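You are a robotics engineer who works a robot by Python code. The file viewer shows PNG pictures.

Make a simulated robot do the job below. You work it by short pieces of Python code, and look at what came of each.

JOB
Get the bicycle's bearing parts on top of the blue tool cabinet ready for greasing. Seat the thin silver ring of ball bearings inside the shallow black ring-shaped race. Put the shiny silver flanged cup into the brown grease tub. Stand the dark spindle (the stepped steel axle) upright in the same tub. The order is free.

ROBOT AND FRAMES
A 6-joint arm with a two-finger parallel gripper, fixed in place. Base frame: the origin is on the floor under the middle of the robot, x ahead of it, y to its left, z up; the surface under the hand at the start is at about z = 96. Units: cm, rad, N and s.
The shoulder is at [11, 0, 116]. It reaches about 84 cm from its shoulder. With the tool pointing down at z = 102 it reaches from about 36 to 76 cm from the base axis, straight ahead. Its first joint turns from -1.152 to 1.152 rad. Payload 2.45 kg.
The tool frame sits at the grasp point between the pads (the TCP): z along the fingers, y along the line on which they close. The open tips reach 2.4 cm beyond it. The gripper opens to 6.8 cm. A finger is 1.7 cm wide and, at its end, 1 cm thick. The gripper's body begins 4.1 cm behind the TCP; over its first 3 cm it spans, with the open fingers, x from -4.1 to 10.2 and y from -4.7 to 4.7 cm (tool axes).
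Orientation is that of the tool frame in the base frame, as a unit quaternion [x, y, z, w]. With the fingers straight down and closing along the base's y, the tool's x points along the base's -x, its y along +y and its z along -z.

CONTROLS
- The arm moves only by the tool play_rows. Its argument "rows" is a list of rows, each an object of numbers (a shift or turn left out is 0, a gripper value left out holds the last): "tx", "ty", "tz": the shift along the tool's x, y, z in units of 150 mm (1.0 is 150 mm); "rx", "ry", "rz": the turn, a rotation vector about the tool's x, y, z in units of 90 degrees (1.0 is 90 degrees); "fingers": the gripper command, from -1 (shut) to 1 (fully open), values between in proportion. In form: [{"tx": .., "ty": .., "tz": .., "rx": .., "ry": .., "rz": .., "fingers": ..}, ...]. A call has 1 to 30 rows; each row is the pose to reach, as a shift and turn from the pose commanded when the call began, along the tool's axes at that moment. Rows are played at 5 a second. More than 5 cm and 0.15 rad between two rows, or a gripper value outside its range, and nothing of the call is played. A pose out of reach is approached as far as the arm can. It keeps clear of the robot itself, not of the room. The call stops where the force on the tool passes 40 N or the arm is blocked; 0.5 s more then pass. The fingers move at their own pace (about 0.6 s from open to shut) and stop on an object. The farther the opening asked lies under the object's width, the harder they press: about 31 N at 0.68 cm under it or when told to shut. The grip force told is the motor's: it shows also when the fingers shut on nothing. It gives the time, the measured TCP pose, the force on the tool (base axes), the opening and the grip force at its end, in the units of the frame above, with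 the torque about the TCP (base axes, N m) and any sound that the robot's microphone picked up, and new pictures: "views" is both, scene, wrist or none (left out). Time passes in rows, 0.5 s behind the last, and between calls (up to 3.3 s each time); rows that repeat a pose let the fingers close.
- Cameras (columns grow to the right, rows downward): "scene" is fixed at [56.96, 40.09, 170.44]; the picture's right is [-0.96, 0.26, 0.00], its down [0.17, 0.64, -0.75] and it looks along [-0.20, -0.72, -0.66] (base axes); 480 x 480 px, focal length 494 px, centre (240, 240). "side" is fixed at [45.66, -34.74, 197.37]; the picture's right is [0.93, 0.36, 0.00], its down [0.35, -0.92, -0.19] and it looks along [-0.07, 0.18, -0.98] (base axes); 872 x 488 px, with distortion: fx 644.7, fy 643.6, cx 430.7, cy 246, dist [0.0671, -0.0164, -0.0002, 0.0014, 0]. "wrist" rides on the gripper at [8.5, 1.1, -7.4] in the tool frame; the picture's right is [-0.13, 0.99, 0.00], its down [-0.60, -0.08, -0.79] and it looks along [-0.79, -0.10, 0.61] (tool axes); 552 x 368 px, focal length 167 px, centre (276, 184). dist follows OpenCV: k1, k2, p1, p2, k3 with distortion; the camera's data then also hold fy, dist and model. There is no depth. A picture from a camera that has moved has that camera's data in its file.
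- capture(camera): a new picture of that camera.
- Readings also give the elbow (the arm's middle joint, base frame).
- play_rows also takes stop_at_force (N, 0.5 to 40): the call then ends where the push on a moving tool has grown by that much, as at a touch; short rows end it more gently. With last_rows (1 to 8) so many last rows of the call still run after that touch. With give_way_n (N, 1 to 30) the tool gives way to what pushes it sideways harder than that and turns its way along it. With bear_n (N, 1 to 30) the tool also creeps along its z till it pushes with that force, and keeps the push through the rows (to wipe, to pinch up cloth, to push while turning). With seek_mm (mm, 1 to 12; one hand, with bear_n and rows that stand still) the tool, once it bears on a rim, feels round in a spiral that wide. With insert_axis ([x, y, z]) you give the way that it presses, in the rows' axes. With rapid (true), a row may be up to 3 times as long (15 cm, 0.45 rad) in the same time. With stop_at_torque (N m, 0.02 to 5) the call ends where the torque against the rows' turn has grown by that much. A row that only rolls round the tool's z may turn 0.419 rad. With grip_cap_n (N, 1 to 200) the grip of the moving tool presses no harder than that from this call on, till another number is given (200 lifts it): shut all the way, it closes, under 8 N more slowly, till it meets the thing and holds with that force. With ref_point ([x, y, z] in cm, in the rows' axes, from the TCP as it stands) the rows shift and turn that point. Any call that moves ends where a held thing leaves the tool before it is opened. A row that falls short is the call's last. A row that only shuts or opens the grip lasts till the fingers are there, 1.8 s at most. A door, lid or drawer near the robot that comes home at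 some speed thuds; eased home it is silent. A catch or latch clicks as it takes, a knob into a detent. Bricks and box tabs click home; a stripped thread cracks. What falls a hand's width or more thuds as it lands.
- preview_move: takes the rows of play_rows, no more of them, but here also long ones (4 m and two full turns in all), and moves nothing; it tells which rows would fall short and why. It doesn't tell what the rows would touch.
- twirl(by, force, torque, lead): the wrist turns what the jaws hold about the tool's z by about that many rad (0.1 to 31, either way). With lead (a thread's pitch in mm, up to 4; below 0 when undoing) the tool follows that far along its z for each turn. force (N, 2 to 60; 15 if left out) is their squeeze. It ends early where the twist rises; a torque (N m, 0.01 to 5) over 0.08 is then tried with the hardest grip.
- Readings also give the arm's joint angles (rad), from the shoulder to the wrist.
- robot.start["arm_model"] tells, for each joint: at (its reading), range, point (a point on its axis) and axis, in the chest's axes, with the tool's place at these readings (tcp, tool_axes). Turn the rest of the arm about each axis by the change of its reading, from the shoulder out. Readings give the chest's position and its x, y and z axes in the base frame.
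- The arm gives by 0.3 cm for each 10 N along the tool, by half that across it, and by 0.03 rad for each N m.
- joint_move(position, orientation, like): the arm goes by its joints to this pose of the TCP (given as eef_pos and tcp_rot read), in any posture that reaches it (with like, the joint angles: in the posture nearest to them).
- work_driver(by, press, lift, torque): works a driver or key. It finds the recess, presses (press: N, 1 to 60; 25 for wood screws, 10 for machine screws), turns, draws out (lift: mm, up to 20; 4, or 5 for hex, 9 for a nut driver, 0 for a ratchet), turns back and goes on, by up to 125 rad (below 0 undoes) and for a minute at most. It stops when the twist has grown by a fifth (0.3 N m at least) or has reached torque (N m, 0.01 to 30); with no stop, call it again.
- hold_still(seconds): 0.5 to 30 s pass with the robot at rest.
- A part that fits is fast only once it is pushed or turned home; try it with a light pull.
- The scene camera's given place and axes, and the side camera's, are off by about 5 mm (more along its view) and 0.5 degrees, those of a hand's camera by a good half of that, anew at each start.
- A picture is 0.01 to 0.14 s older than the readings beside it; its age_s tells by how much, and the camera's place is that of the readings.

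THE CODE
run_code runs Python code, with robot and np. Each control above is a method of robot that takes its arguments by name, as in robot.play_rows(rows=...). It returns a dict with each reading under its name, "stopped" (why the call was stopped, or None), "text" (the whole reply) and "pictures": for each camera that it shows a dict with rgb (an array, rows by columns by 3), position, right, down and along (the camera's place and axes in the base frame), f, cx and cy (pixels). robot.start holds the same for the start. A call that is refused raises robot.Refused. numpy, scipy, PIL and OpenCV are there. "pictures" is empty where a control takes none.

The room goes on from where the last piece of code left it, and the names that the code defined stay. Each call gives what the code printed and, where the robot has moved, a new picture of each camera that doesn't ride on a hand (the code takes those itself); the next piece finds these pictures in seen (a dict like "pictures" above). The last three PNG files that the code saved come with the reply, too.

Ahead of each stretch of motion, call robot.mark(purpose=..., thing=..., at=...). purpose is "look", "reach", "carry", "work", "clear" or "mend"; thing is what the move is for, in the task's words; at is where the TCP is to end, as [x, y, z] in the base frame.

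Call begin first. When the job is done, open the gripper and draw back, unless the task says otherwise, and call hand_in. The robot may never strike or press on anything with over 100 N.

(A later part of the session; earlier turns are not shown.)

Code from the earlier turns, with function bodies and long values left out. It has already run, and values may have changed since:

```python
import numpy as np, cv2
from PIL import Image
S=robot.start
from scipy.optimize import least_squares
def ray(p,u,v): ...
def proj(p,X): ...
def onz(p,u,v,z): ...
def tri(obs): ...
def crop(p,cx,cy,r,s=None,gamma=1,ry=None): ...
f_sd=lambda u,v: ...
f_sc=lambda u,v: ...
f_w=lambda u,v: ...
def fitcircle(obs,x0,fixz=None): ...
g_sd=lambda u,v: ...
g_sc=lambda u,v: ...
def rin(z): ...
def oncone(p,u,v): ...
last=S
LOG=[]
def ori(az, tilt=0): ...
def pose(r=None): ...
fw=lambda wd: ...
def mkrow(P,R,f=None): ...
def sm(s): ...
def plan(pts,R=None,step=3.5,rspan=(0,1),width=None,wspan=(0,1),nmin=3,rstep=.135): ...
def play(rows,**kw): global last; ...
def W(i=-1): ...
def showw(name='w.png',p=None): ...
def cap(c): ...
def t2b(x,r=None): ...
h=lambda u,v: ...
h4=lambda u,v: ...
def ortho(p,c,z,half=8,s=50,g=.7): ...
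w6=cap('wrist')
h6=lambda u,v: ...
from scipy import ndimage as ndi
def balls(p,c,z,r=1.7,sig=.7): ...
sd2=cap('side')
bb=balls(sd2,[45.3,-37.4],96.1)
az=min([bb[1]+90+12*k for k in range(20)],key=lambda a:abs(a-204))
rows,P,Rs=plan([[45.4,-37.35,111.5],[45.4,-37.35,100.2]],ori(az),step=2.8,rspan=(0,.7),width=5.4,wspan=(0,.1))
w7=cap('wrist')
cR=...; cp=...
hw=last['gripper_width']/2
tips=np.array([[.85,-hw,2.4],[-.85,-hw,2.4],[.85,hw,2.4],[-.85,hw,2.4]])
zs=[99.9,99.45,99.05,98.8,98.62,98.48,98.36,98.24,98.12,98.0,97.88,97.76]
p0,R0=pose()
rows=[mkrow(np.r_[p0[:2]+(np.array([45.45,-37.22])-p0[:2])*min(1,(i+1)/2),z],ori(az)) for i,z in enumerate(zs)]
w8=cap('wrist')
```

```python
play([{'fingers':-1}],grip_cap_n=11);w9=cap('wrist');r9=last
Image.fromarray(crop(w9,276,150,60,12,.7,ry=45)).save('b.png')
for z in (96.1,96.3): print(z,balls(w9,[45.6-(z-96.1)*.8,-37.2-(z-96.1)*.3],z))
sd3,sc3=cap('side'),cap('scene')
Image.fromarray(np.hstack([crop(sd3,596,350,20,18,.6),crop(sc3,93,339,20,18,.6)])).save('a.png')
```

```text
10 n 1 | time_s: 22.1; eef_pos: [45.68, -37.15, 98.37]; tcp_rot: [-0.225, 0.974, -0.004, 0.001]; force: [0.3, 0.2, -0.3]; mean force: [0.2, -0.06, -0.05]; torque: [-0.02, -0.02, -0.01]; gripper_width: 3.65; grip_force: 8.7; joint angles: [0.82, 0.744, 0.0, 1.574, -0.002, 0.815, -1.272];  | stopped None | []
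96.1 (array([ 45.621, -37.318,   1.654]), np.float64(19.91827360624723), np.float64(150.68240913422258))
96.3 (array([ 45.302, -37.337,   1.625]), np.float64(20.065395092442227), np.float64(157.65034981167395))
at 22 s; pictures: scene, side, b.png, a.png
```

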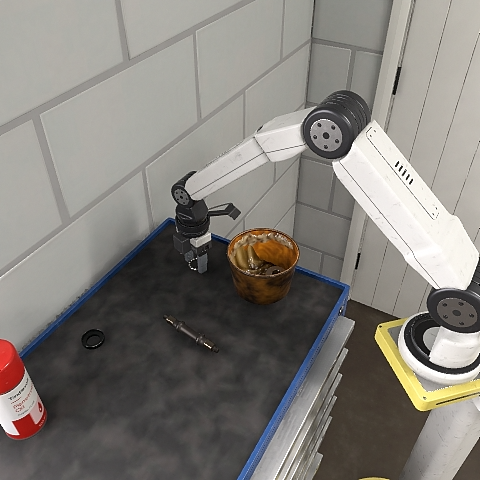

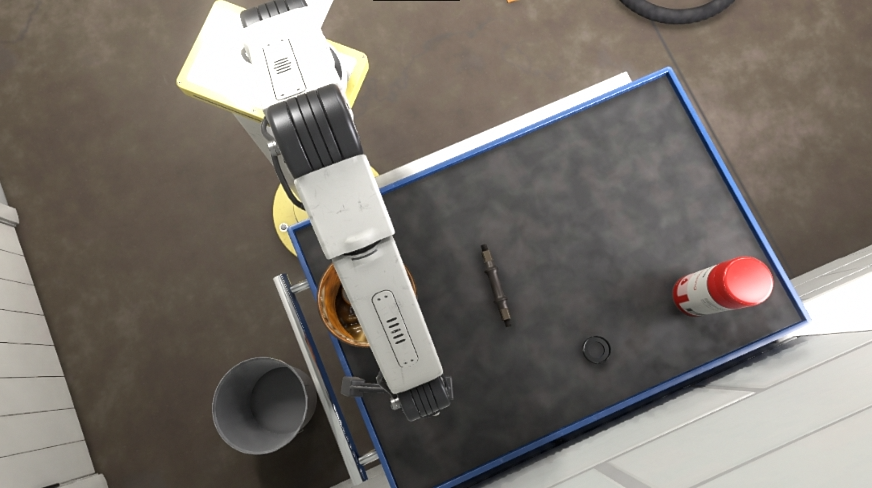

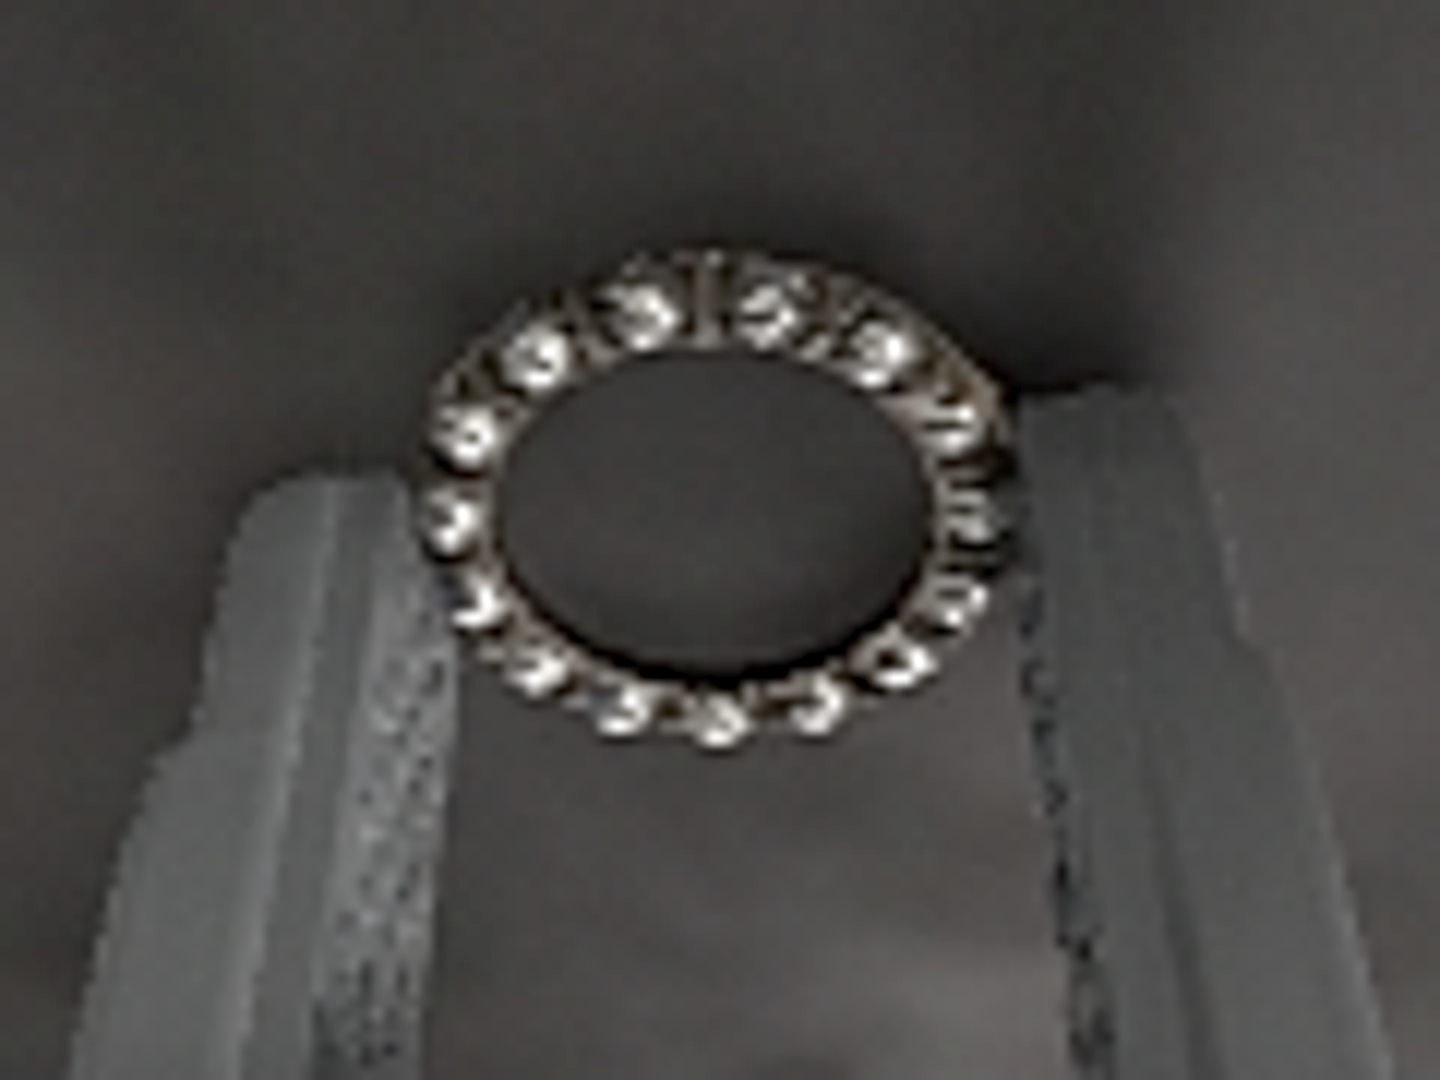

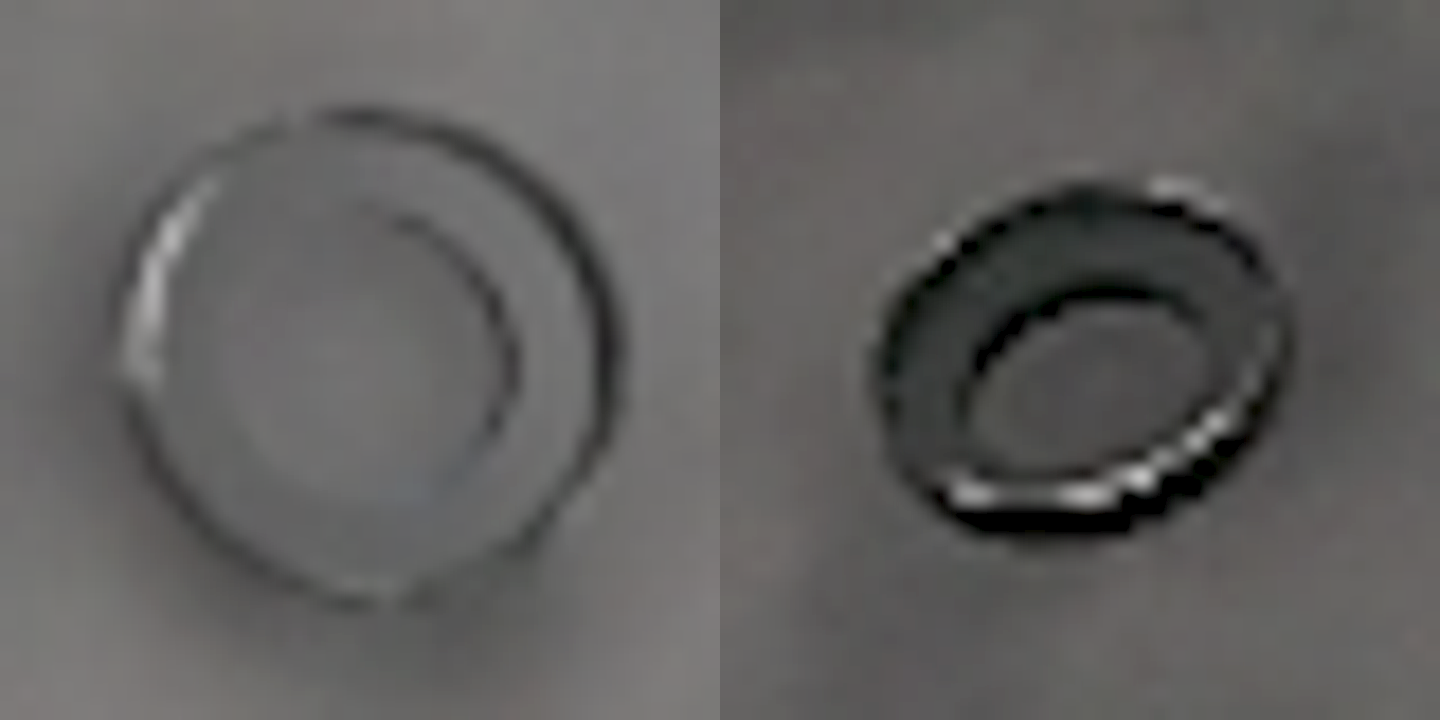

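```python
robot.mark(purpose='carry',thing='thin silver ring of ball bearings',at=[68.55,-22.28,99.1])
rows,P,Rs=plan([[45.9,-37.1,104],[62,-26,105.5],[68.4,-22.4,102.2]],ori(175),step=3.5,rspan=(.25,1))
print(robot.preview_move(rows=rows)['text']);print(P)
play(rows);w10=cap('wrist');r10=last;showw(p=w10)
Image.fromarray(crop(w10,276,135,60,12,.6,ry=50)).save('b.png')
```

```text
every row is in reach
[[ 45.68  -37.15   98.37 ]
 [ 45.716 -37.134  98.866]
 [ 46.037 -36.939 100.307]
 [ 47.279 -36.116 102.272]
 [ 49.63  -34.518 103.783]
 [ 52.226 -32.737 104.517]
 [ 54.88  -30.912 104.823]
 [ 57.563 -29.102 104.881]
 [ 60.265 -27.333 104.685]
 [ 62.968 -25.622 104.203]
 [ 65.375 -24.156 103.502]
 [ 67.068 -23.16  102.835]
 [ 68.069 -22.587 102.367]
 [ 68.4   -22.4   102.2  ]]
11 n 13 | time_s: 25.2; eef_pos: [68.43, -22.52, 102.22]; tcp_rot: [0.047, 0.999, 0.002, 0.0]; force: [1.6, 0.3, 0.5]; torque: [0.02, -0.01, 0.01]; gripper_width: 3.65; grip_force: 8.6; joint angles: [0.374, 1.033, 0.0, 0.911, 0.003, 1.199, -0.283];  | stopped None | []
at 25 s; pictures: scene, side, w.png, b.png
```

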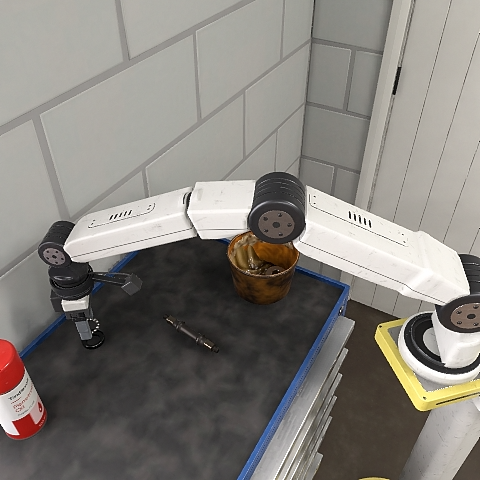

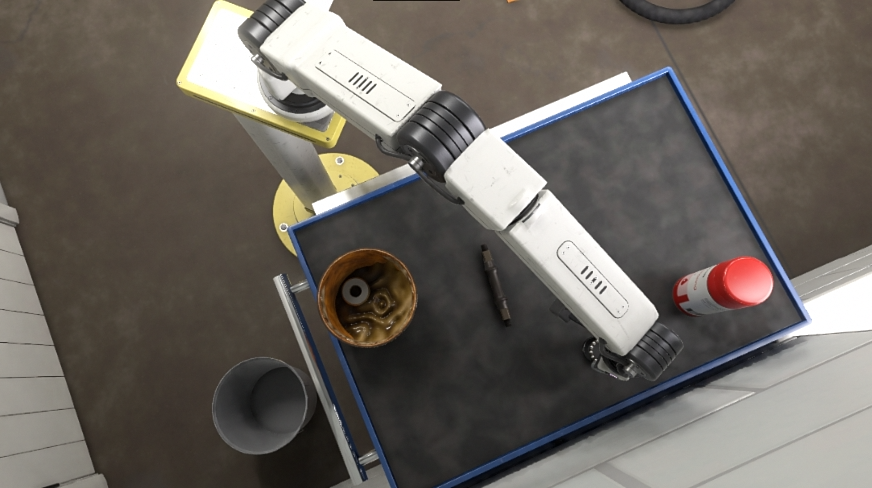

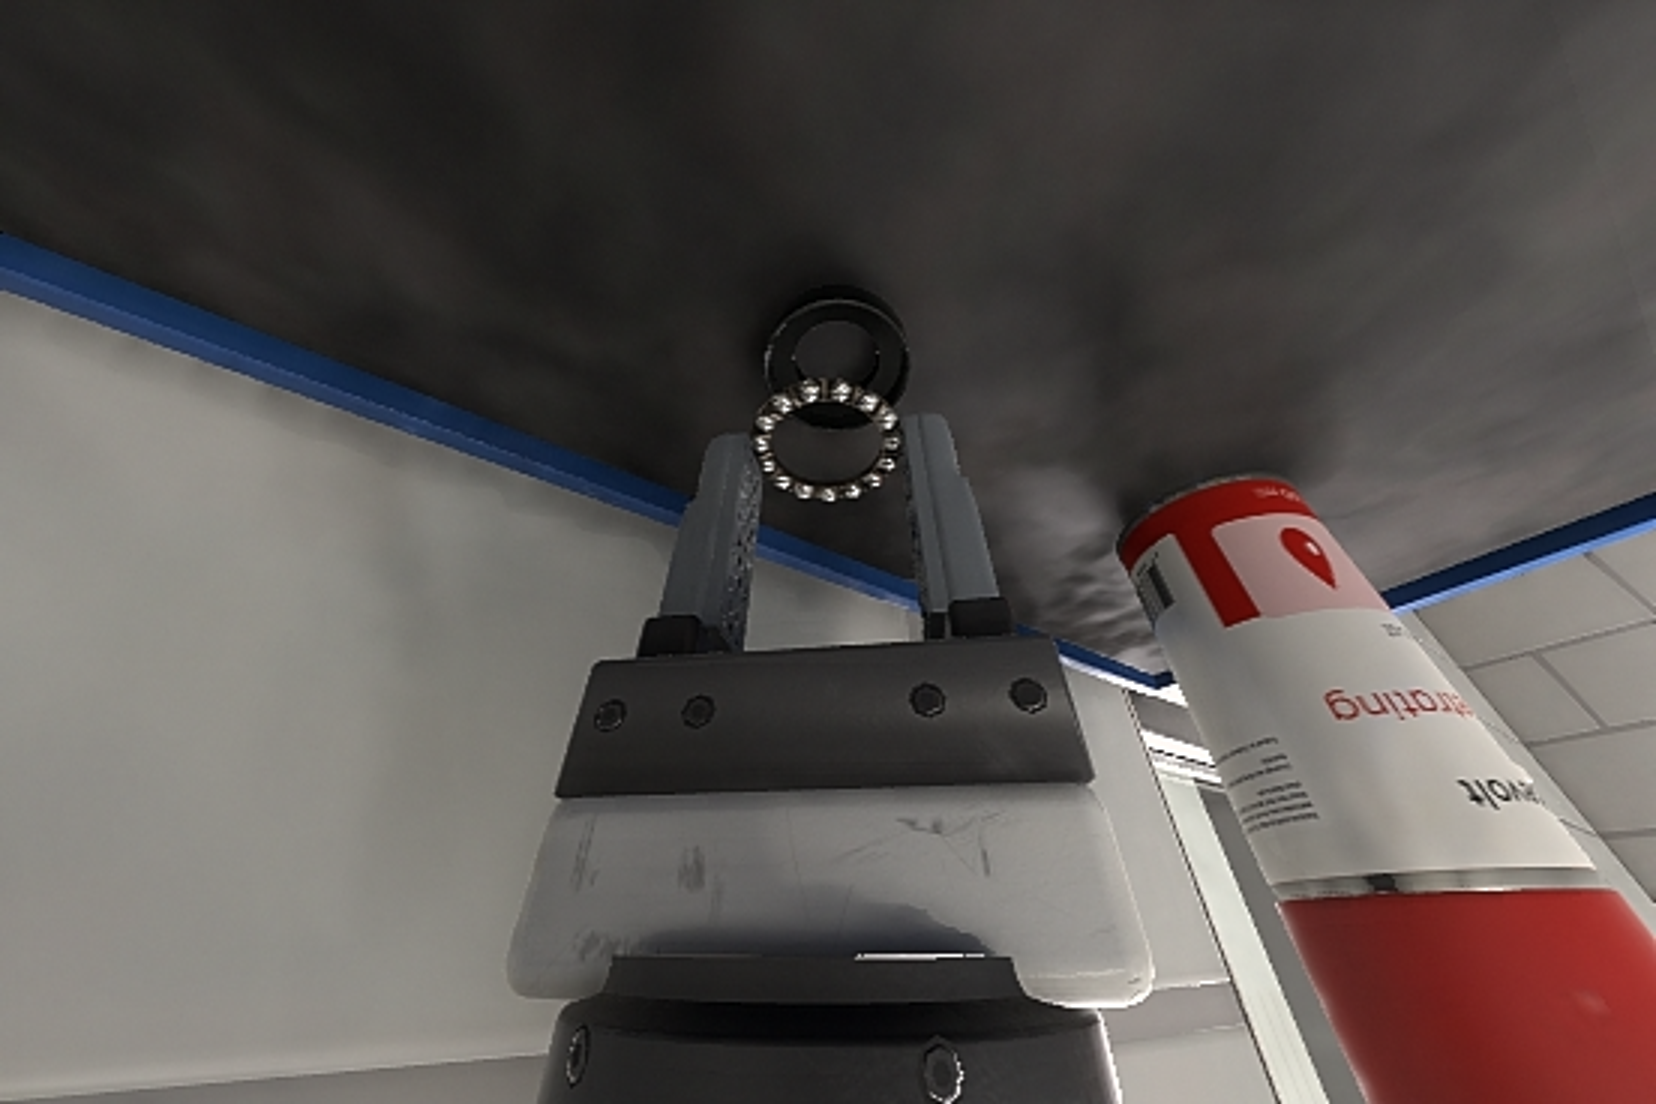

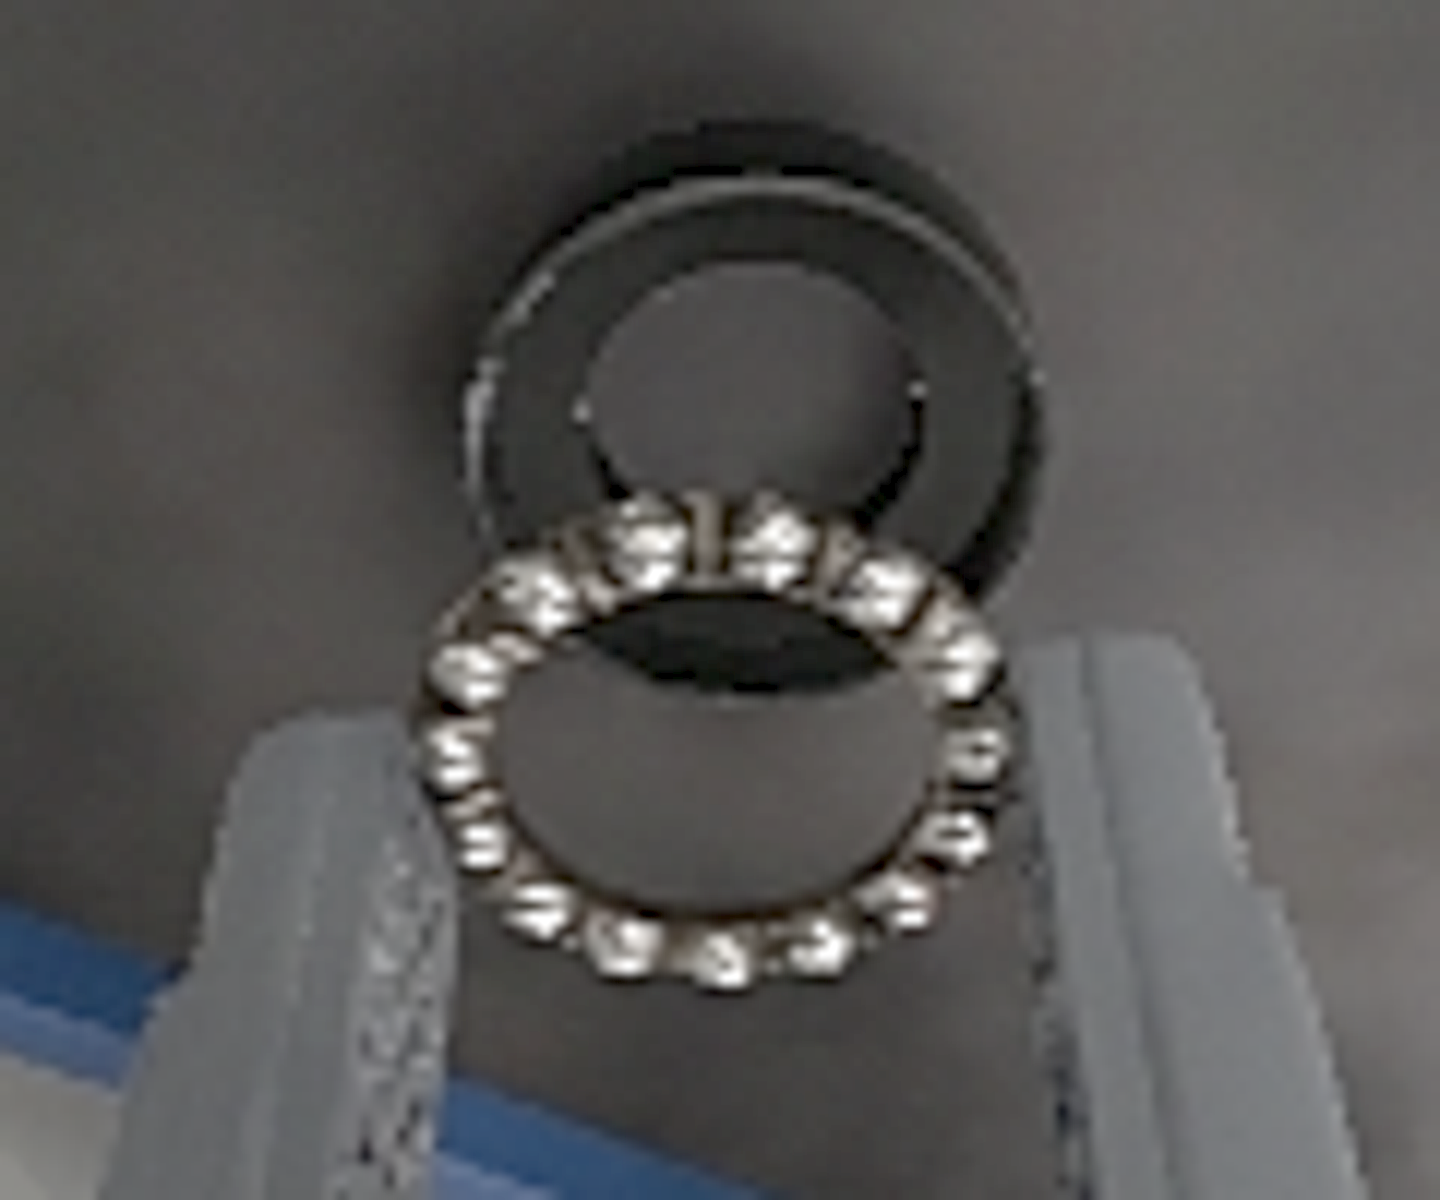

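```python
def circ(obs,z):
    X=np.array([onz(*q,z)[:2] for q in obs]);c=X.mean(0)
    s=least_squares(lambda x:np.linalg.norm(X-x[:2],axis=1)-x[2],[c[0],c[1],2]);return s.x,np.abs(s.fun).max().round(3)
h=lambda u,v:(w10,216+u/12,85+v/12)
outer=[h(765,172),h(620,205),h(520,288),h(463,420),h(478,530),h(650,680),h(760,698),h(860,682),h(1015,570),h(1050,440),h(1030,345),h(930,220)]
for z in(96.5,96.7,96.9):
    c,e=circ(outer,z);print(z,c,e,'base r',[np.linalg.norm(onz(*q,95.9)[:2]-c[:2]).round(2) for q in(h(760,117),h(900,160),h(630,150))],'inner r',[np.linalg.norm(onz(*q,z)[:2]-c[:2]).round(2) for q in(h(765,197),h(486,425))])
hole=[h(760,260),h(650,297),h(582,410),h(600,480),h(922,388),h(870,300),h(905,490)]
for z in(96.0,96.1,96.2):print('hole',z,circ(hole,z))
dz=last['eef_pos'][2]-98.37
ro=[h(705,490),h(570,528),h(460,610),h(415,760),h(525,935),h(615,977),h(725,992),h(825,977),h(915,930),h(1018,735),h(985,630),h(845,525)]
ri=[h(710,592),h(560,645),h(492,750),h(560,860),h(720,915),h(880,850),h(935,745),h(870,640)]
for z in(96.08,96.14,96.2):
    print('ring',z,circ(ro,z+dz),circ(ri,z+dz))
print(balls(w10,[68.1,-22.5],96.3+dz))
sd4,sc4=cap('side'),cap('scene')
Image.fromarray(np.hstack([crop(sd4,596,350,24,16,.6),crop(sc4,93,333,24,16,.6)])).save('a.png')
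```

```text
96.5 [ 68.409 -22.217   2.136] 0.052 base r [np.float64(2.21), np.float64(2.15), np.float64(2.18)] inner r [np.float64(1.97), np.float64(1.99)]
96.7 [ 68.283 -22.193   2.104] 0.051 base r [np.float64(2.08), np.float64(2.04), np.float64(2.06)] inner r [np.float64(1.94), np.float64(1.96)]
96.9 [ 68.157 -22.17    2.071] 0.05 base r [np.float64(1.95), np.float64(1.93), np.float64(1.94)] inner r [np.float64(1.91), np.float64(1.93)]
hole 96.0 (array([ 68.398, -22.225,   1.274]), np.float64(0.019))
hole 96.1 (array([ 68.337, -22.213,   1.264]), np.float64(0.019))
hole 96.2 (array([ 68.277, -22.202,   1.255]), np.float64(0.018))
ring 96.08 (array([ 68.312, -22.51 ,   1.943]), np.float64(0.082)) (array([ 68.233, -22.499,   1.317]), np.float64(0.07))
ring 96.14 (array([ 68.262, -22.499,   1.931]), np.float64(0.081)) (array([ 68.183, -22.488,   1.309]), np.float64(0.07))
ring 96.2 (array([ 68.211, -22.488,   1.919]), np.float64(0.081)) (array([ 68.133, -22.476,   1.301]), np.float64(0.069))
(array([ 68.075, -22.402,   1.623]), np.float64(12.387666354289388), np.float64(171.59757026283347))
at 25 s; pictures: a.png
```

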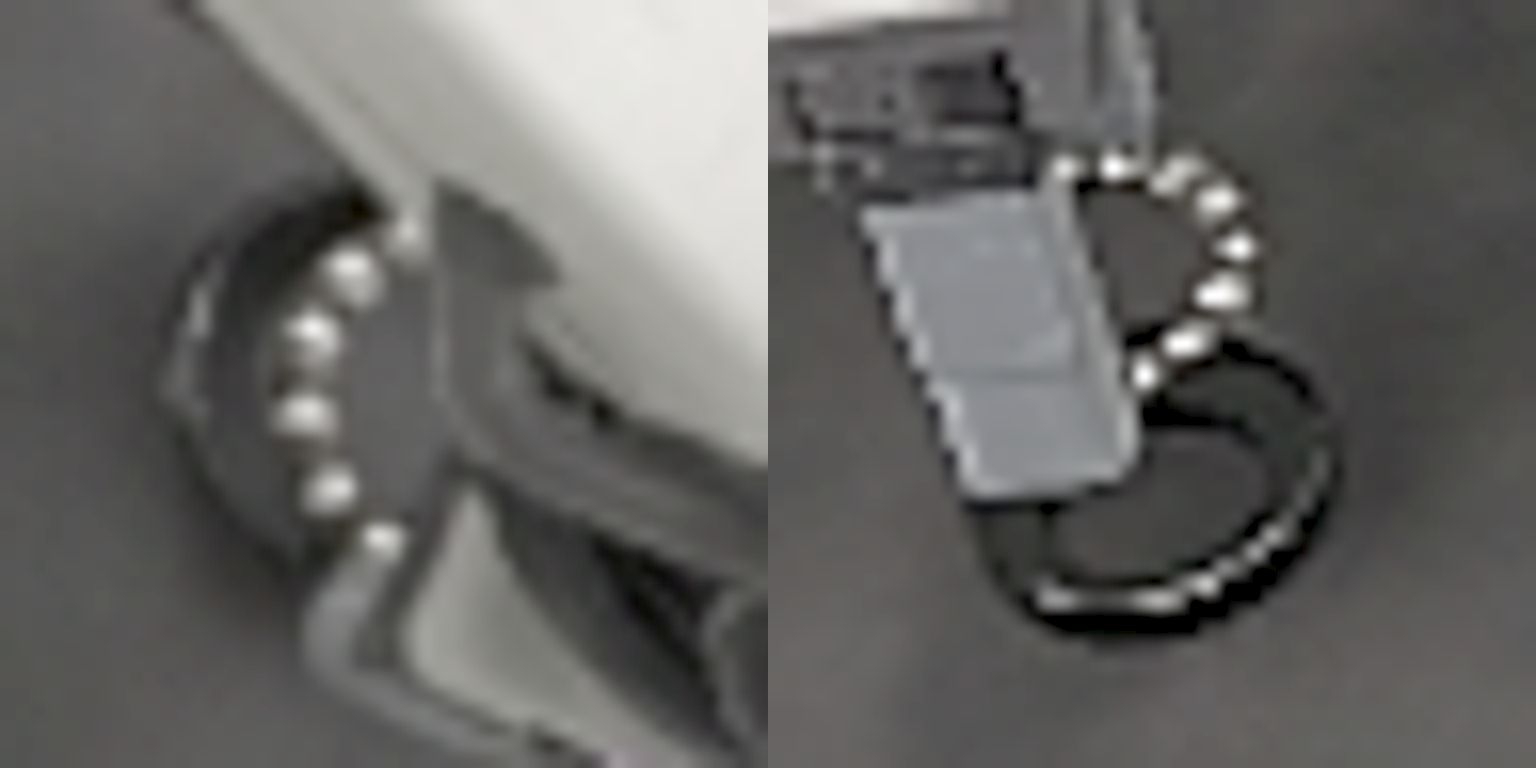

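```python
p0,R0=pose()
ringT=R0.inv().apply(np.array([68.22,-22.49,96.14+dz])-p0);print(ringT)
tgt=np.array([68.30,-22.20,0])-ori(175).apply(ringT);tgt[2]=99.55;print(tgt)
rows,P,Rs=plan([np.r_[tgt[:2],101],tgt],ori(175),step=.9)
play(rows);w11=cap('wrist');r11=last
def avgcap(c,n=5):
    ps=[cap(c) for _ in range(n)];p=dict(ps[-1]);p['rgb']=np.mean([q['rgb'].astype(float) for q in ps],0).round().astype(np.uint8);return p
w11=avgcap('wrist')
Image.fromarray(crop(w11,276,143,40,18,.6,ry=36)).save('b.png')
sd4,sc4=cap('side'),cap('scene')
Image.fromarray(np.hstack([crop(sd4,596,350,24,16,.6),crop(sc4,93,333,24,16,.6)])).save('a.png')
```

```text
[0.211 0.001 2.23 ]
[ 68.511 -22.22   99.55 ]
12 n 5 | time_s: 26.5; eef_pos: [68.63, -22.25, 99.72]; tcp_rot: [0.041, 0.999, 0.002, 0.0]; force: [0.0, -0.1, 0.2]; torque: [0.01, 0.01, -0.03]; gripper_width: 3.65; grip_force: 9.2; joint angles: [0.368, 1.07, 0.0, 0.923, 0.003, 1.15, -0.288];  | stopped None | []
at 27 s; pictures: scene, side, b.png, a.png
```

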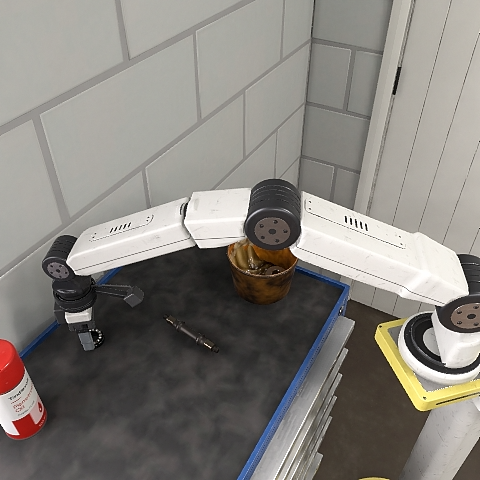

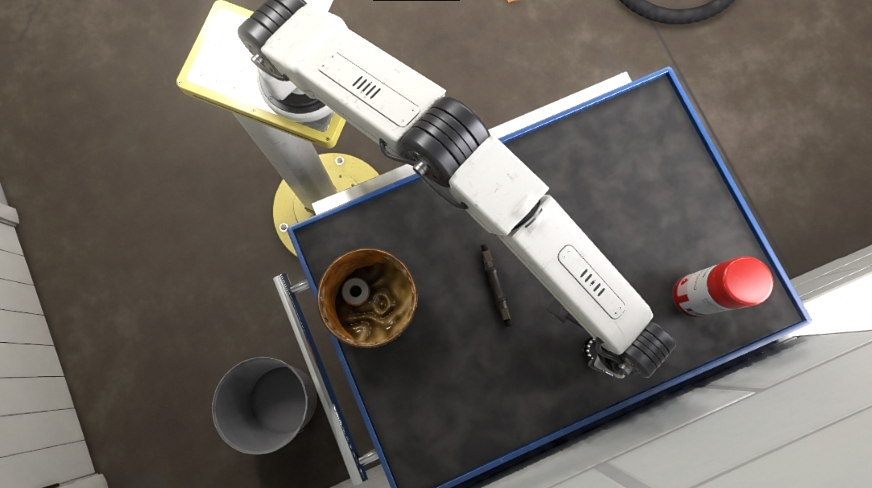

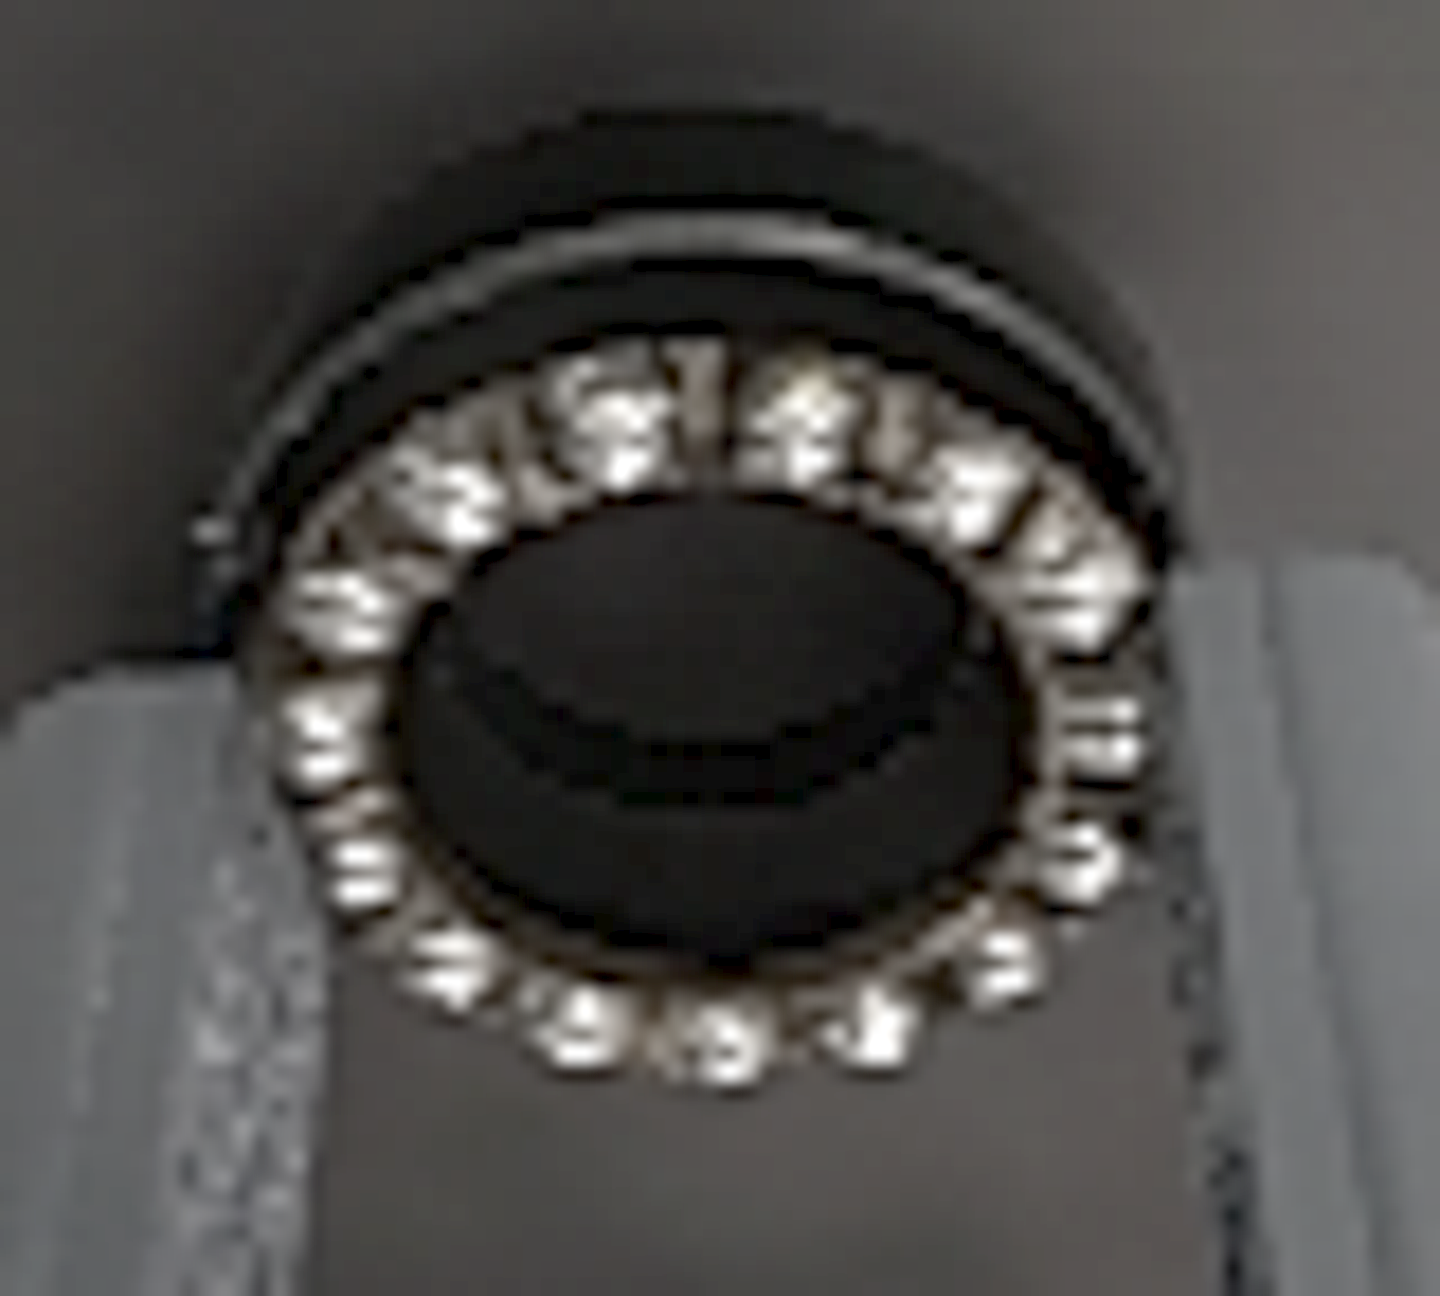

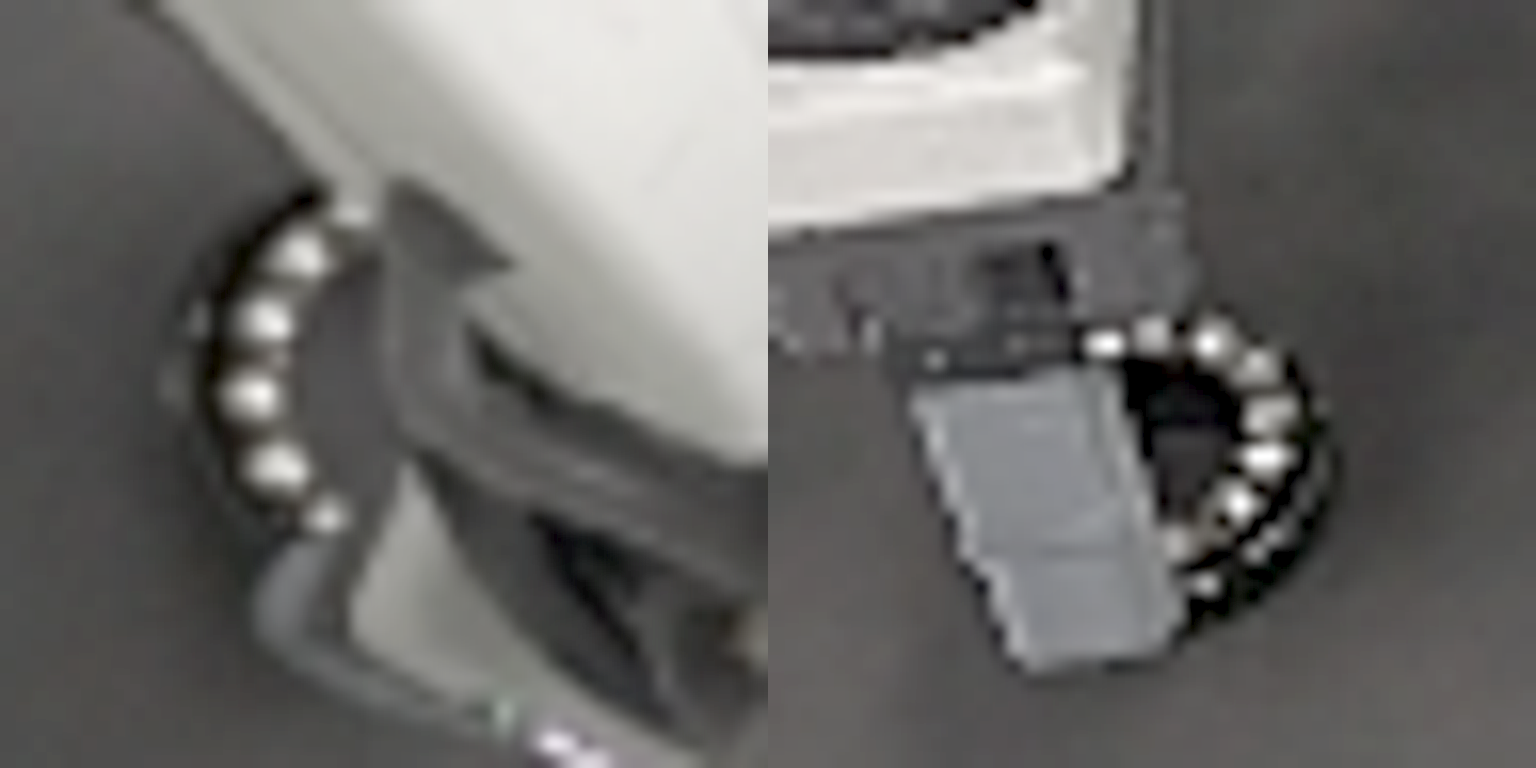

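```python
from scipy.optimize import minimize
def rimfit(p,z,r,c0):
    g=p['rgb'].astype(float).mean(2)
    th=np.radians(np.linspace(175-55,175+55,80))
    def f(x):
        q=proj(p,np.stack([x[0]+r*np.cos(th),x[1]+r*np.sin(th),z+0*th],1))-.5
        return -ndi.map_coordinates(np.minimum(g,70),[q[:,1],q[:,0]],order=3).mean()
    x0=np.array(c0);s=minimize(f,x0,method='Nelder-Mead',options=dict(initial_simplex=np.vstack([x0,x0+np.eye(2)*.03])));return s.x,-s.fun
h=lambda u,v:(w11,236+u/18,107+v/18)
mid=[h(715,235),h(560,255),h(430,308),h(300,415),h(222,530),h(850,245),h(980,295),h(1090,395),h(1160,490)]
print(circ(mid,96.67),rimfit(w11,96.67,2.03,[68.3,-22.2]),rimfit(w10,96.67,2.03,[68.3,-22.2]))
print('base near',onz(*h(700,100),95.9),'hole far bottom',onz(*h(710,735),95.9),'hole far top',onz(*h(712,810),96.17))
print('ring now',t2b(ringT))
dz=last['eef_pos'][2]-98.37
sb=[(sd4,572+u/16,326+v/16) for u,v in[(305,257),(265,322),(253,395),(278,466),(325,517)]]
X=np.array([onz(*q,96.3+dz)[:2] for q in sb]);s=least_squares(lambda x:np.linalg.norm(X-x,axis=1)-1.654,[68.3,-22.3]);print('side ring',s.x,s.fun)
rb=[(sd3,576+u/18,330+v/18) for u,v in[(370,108),(622,360),(530,555),(545,180),(375,612)]]
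print('side race top',circ(rb,96.67))
rb=[(sd3,576+u/18,330+v/18) for u,v in[(118,360),(190,535),(190,180),(360,610),(340,110)]]
print('side race bottom',circ(rb,95.9))
```

```text
(array([ 68.333, -22.182,   2.064]), np.float64(0.031)) (array([ 68.286, -22.168]), np.float64(47.068943690610155)) (array([ 68.305, -22.186]), np.float64(46.2869343379651))
base near [ 66.222 -21.737  95.9  ] hole far bottom [ 69.286 -22.367  95.9  ] hole far top [ 69.502 -22.405  96.17 ]
ring now [ 68.42  -22.223  97.49 ]
side ring [ 68.271 -22.436] [-0.011 -0.014  0.029  0.01  -0.025]
side race top (array([ 68.143, -22.397,   2.118]), np.float64(0.038))
side race bottom (array([ 68.301, -22.365,   2.122]), np.float64(0.035))
at 27 s; pictures: none, as the robot has not moved
```

```python
p0,R0=pose()
rows=[mkrow(p0+np.array([-.11,.05,-d]),R0) for d in(.2,.36,.5,.6,.7,.8,.9,1.0)]
play(rows,stop_at_force=2);w12=avgcap('wrist')
print('race',rimfit(w12,96.67,2.03,[68.3,-22.2]),'ring',t2b(ringT))
Image.fromarray(crop(w12,276,143,40,18,.6,ry=36)).save('b.png')
sd4,sc4=cap('side'),cap('scene')
Image.fromarray(np.hstack([crop(sd4,596,350,24,16,.6),crop(sc4,93,333,24,16,.6)])).save('a.png')
```

```text
13 n 8 | time_s: 27.4; eef_pos: [68.46, -22.34, 99.56]; tcp_rot: [0.041, 0.999, 0.001, 0.001]; force: [-0.2, 1.7, 0.2]; torque: [-0.03, 0.03, 0.02]; gripper_width: 3.65; grip_force: 9.1; joint angles: [0.37, 1.068, 0.0, 0.927, 0.003, 1.147, -0.288];  | stopped stopped in row 2: the force on the tool changed by as much as was asked; the commanded pose now lies on the row's line, as far along as the tool got | ["stopped in row 2: the force on the tool changed by as much as was asked; the commanded pose now lies on the row's line, as far along as the tool got"]
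race (array([ 68.262, -22.14 ]), np.float64(49.64523750404667)) ring [ 68.254 -22.317  97.33 ]
at 27 s; pictures: scene, side, b.png, a.png
```

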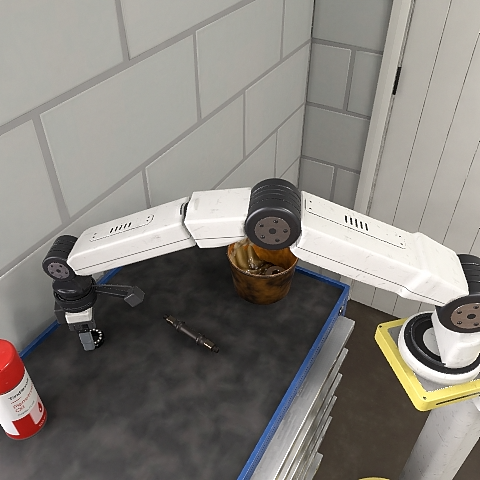

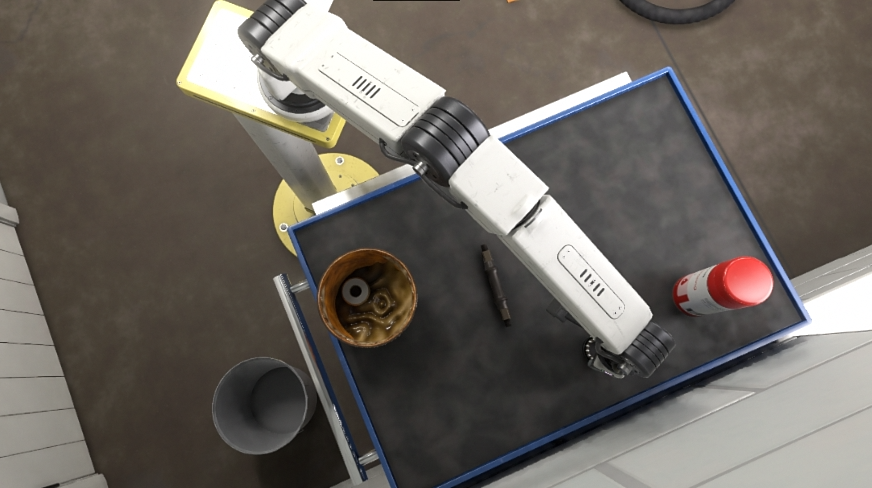

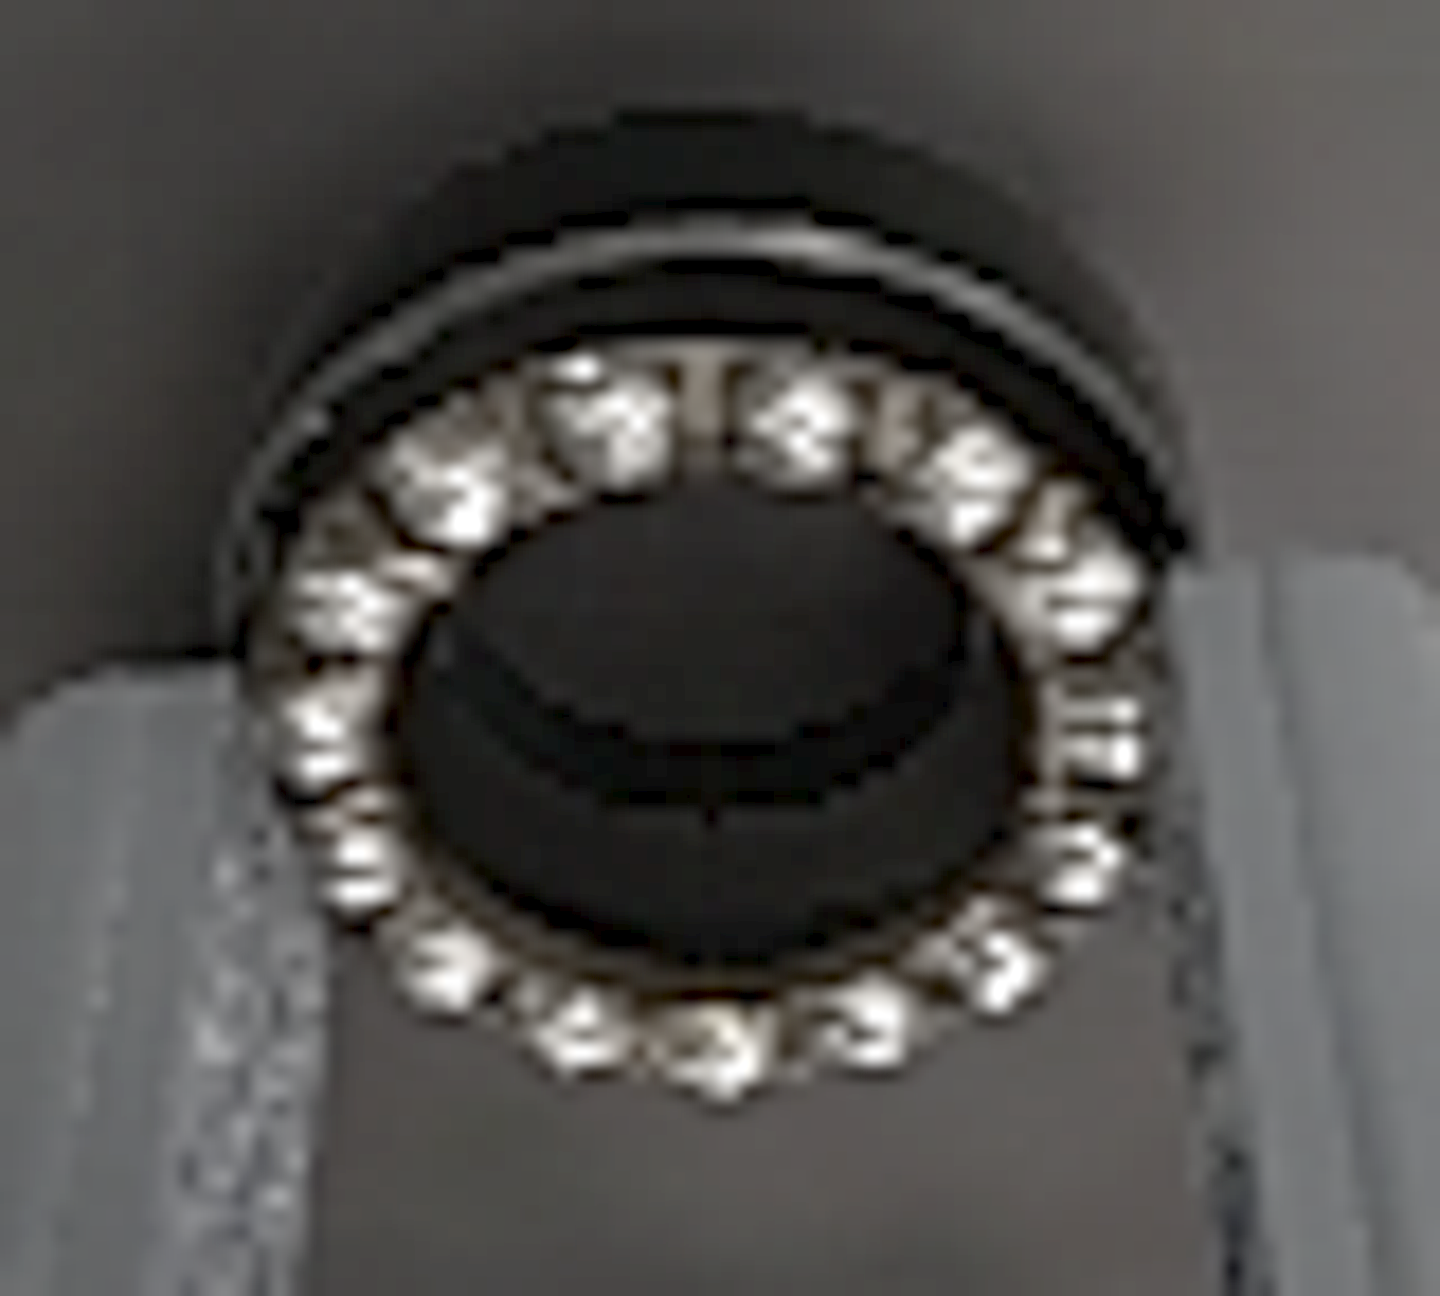

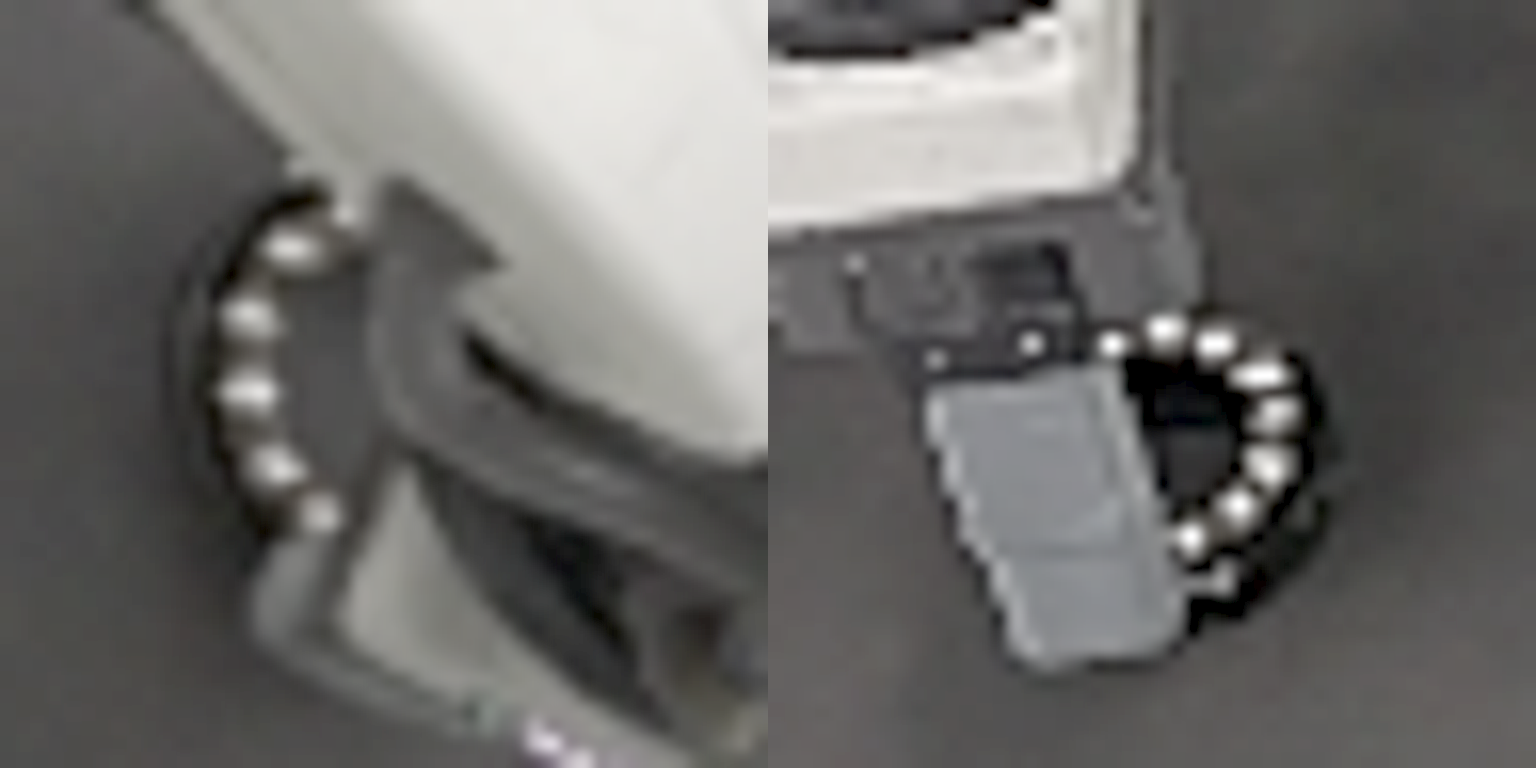

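```python
def camM(p): return np.stack([p['right'],p['down'],p['along']],1)
ringC=camM(w10).T@(np.array([68.22,-22.49,96.14+r10['eef_pos'][2]-98.37])-w10['position'])
for nm,p,r in(('pick',w9,r9),('10',w10,r10),('11',w11,r11),('12a',W(),last),('12',w12,last)):
    pp,RR=pose(r)
    print(nm,p['position'],RR.inv().apply(p['position']-pp),'ring',p['position']+camM(p)@ringC, rimfit(p,96.67,2.03,[68.3,-22.2])[0] if nm!='pick' else '')
dz=last['eef_pos'][2]-98.37
sb=[(sd4,572+u/16,326+v/16) for u,v in[(290,248),(250,318),(246,392),(275,466),(318,513)]]
X=np.array([onz(*q,96.3+dz)[:2] for q in sb]);s=least_squares(lambda x:np.linalg.norm(X-x,axis=1)-1.654,[68.3,-22.3]);print('side ring',s.x,s.fun)
```

```text
pick [ 37.48 -39.95 105.76] [ 8.596  1.019 -7.4  ] ring [ 45.443 -37.375  96.109] 
10 [ 60.1  -20.66 109.68] [ 8.469  1.1   -7.454] ring [ 68.22  -22.49   99.991] [ 68.305 -22.186]
11 [ 60.19 -20.39 106.86] [ 8.565  1.191 -7.134] ring [ 68.346 -22.146  97.188] [ 68.286 -22.168]
12a [ 60.14 -20.4  106.84] [ 8.437  1.267 -7.294] ring [ 68.298 -22.161  97.17 ] [ 68.262 -22.14 ]
12 [ 60.14 -20.4  106.84] [ 8.437  1.267 -7.294] ring [ 68.298 -22.161  97.17 ] [ 68.262 -22.14 ]
side ring [ 68.174 -22.357] [ 0.001  0.    -0.001 -0.003  0.003]
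at 27 s; pictures: none, as the robot has not moved
```

```python
rows=[{'tz':d/15} for d in(.12,.24,.34,.43,.52,.6)]
play(rows,stop_at_force=4.5);w13=avgcap('wrist')
print('race',rimfit(w13,96.67,2.03,[68.28,-22.16]),'ring',w13['position']+camM(w13)@ringC)
Image.fromarray(crop(w13,276,143,40,18,.6,ry=36)).save('b.png')
sd4,sc4=cap('side'),cap('scene')
Image.fromarray(np.hstack([crop(sd4,596,350,24,16,.6),crop(sc4,93,333,24,16,.6)])).save('a.png')
```

```text
14 n 6 | time_s: 28.9; eef_pos: [68.4, -22.15, 99.54]; tcp_rot: [0.042, 0.999, 0.002, 0.0]; force: [0.8, -0.5, 1.1]; torque: [-0.02, 0.03, -0.01]; gripper_width: 3.65; grip_force: 9.4; joint angles: [0.37, 1.063, 0.0, 0.935, 0.003, 1.143, -0.288];  | stopped stopped in row 5: the force on the tool changed by as much as was asked; the commanded pose now lies on the row's line, as far along as the tool got | ["stopped in row 5: the force on the tool changed by as much as was asked; the commanded pose now lies on the row's line, as far along as the tool got"]
race (array([ 68.245, -22.17 ]), np.float64(48.175746808275775)) ring [ 68.201 -22.158  97.075]
at 29 s; pictures: scene, side, b.png, a.png
```

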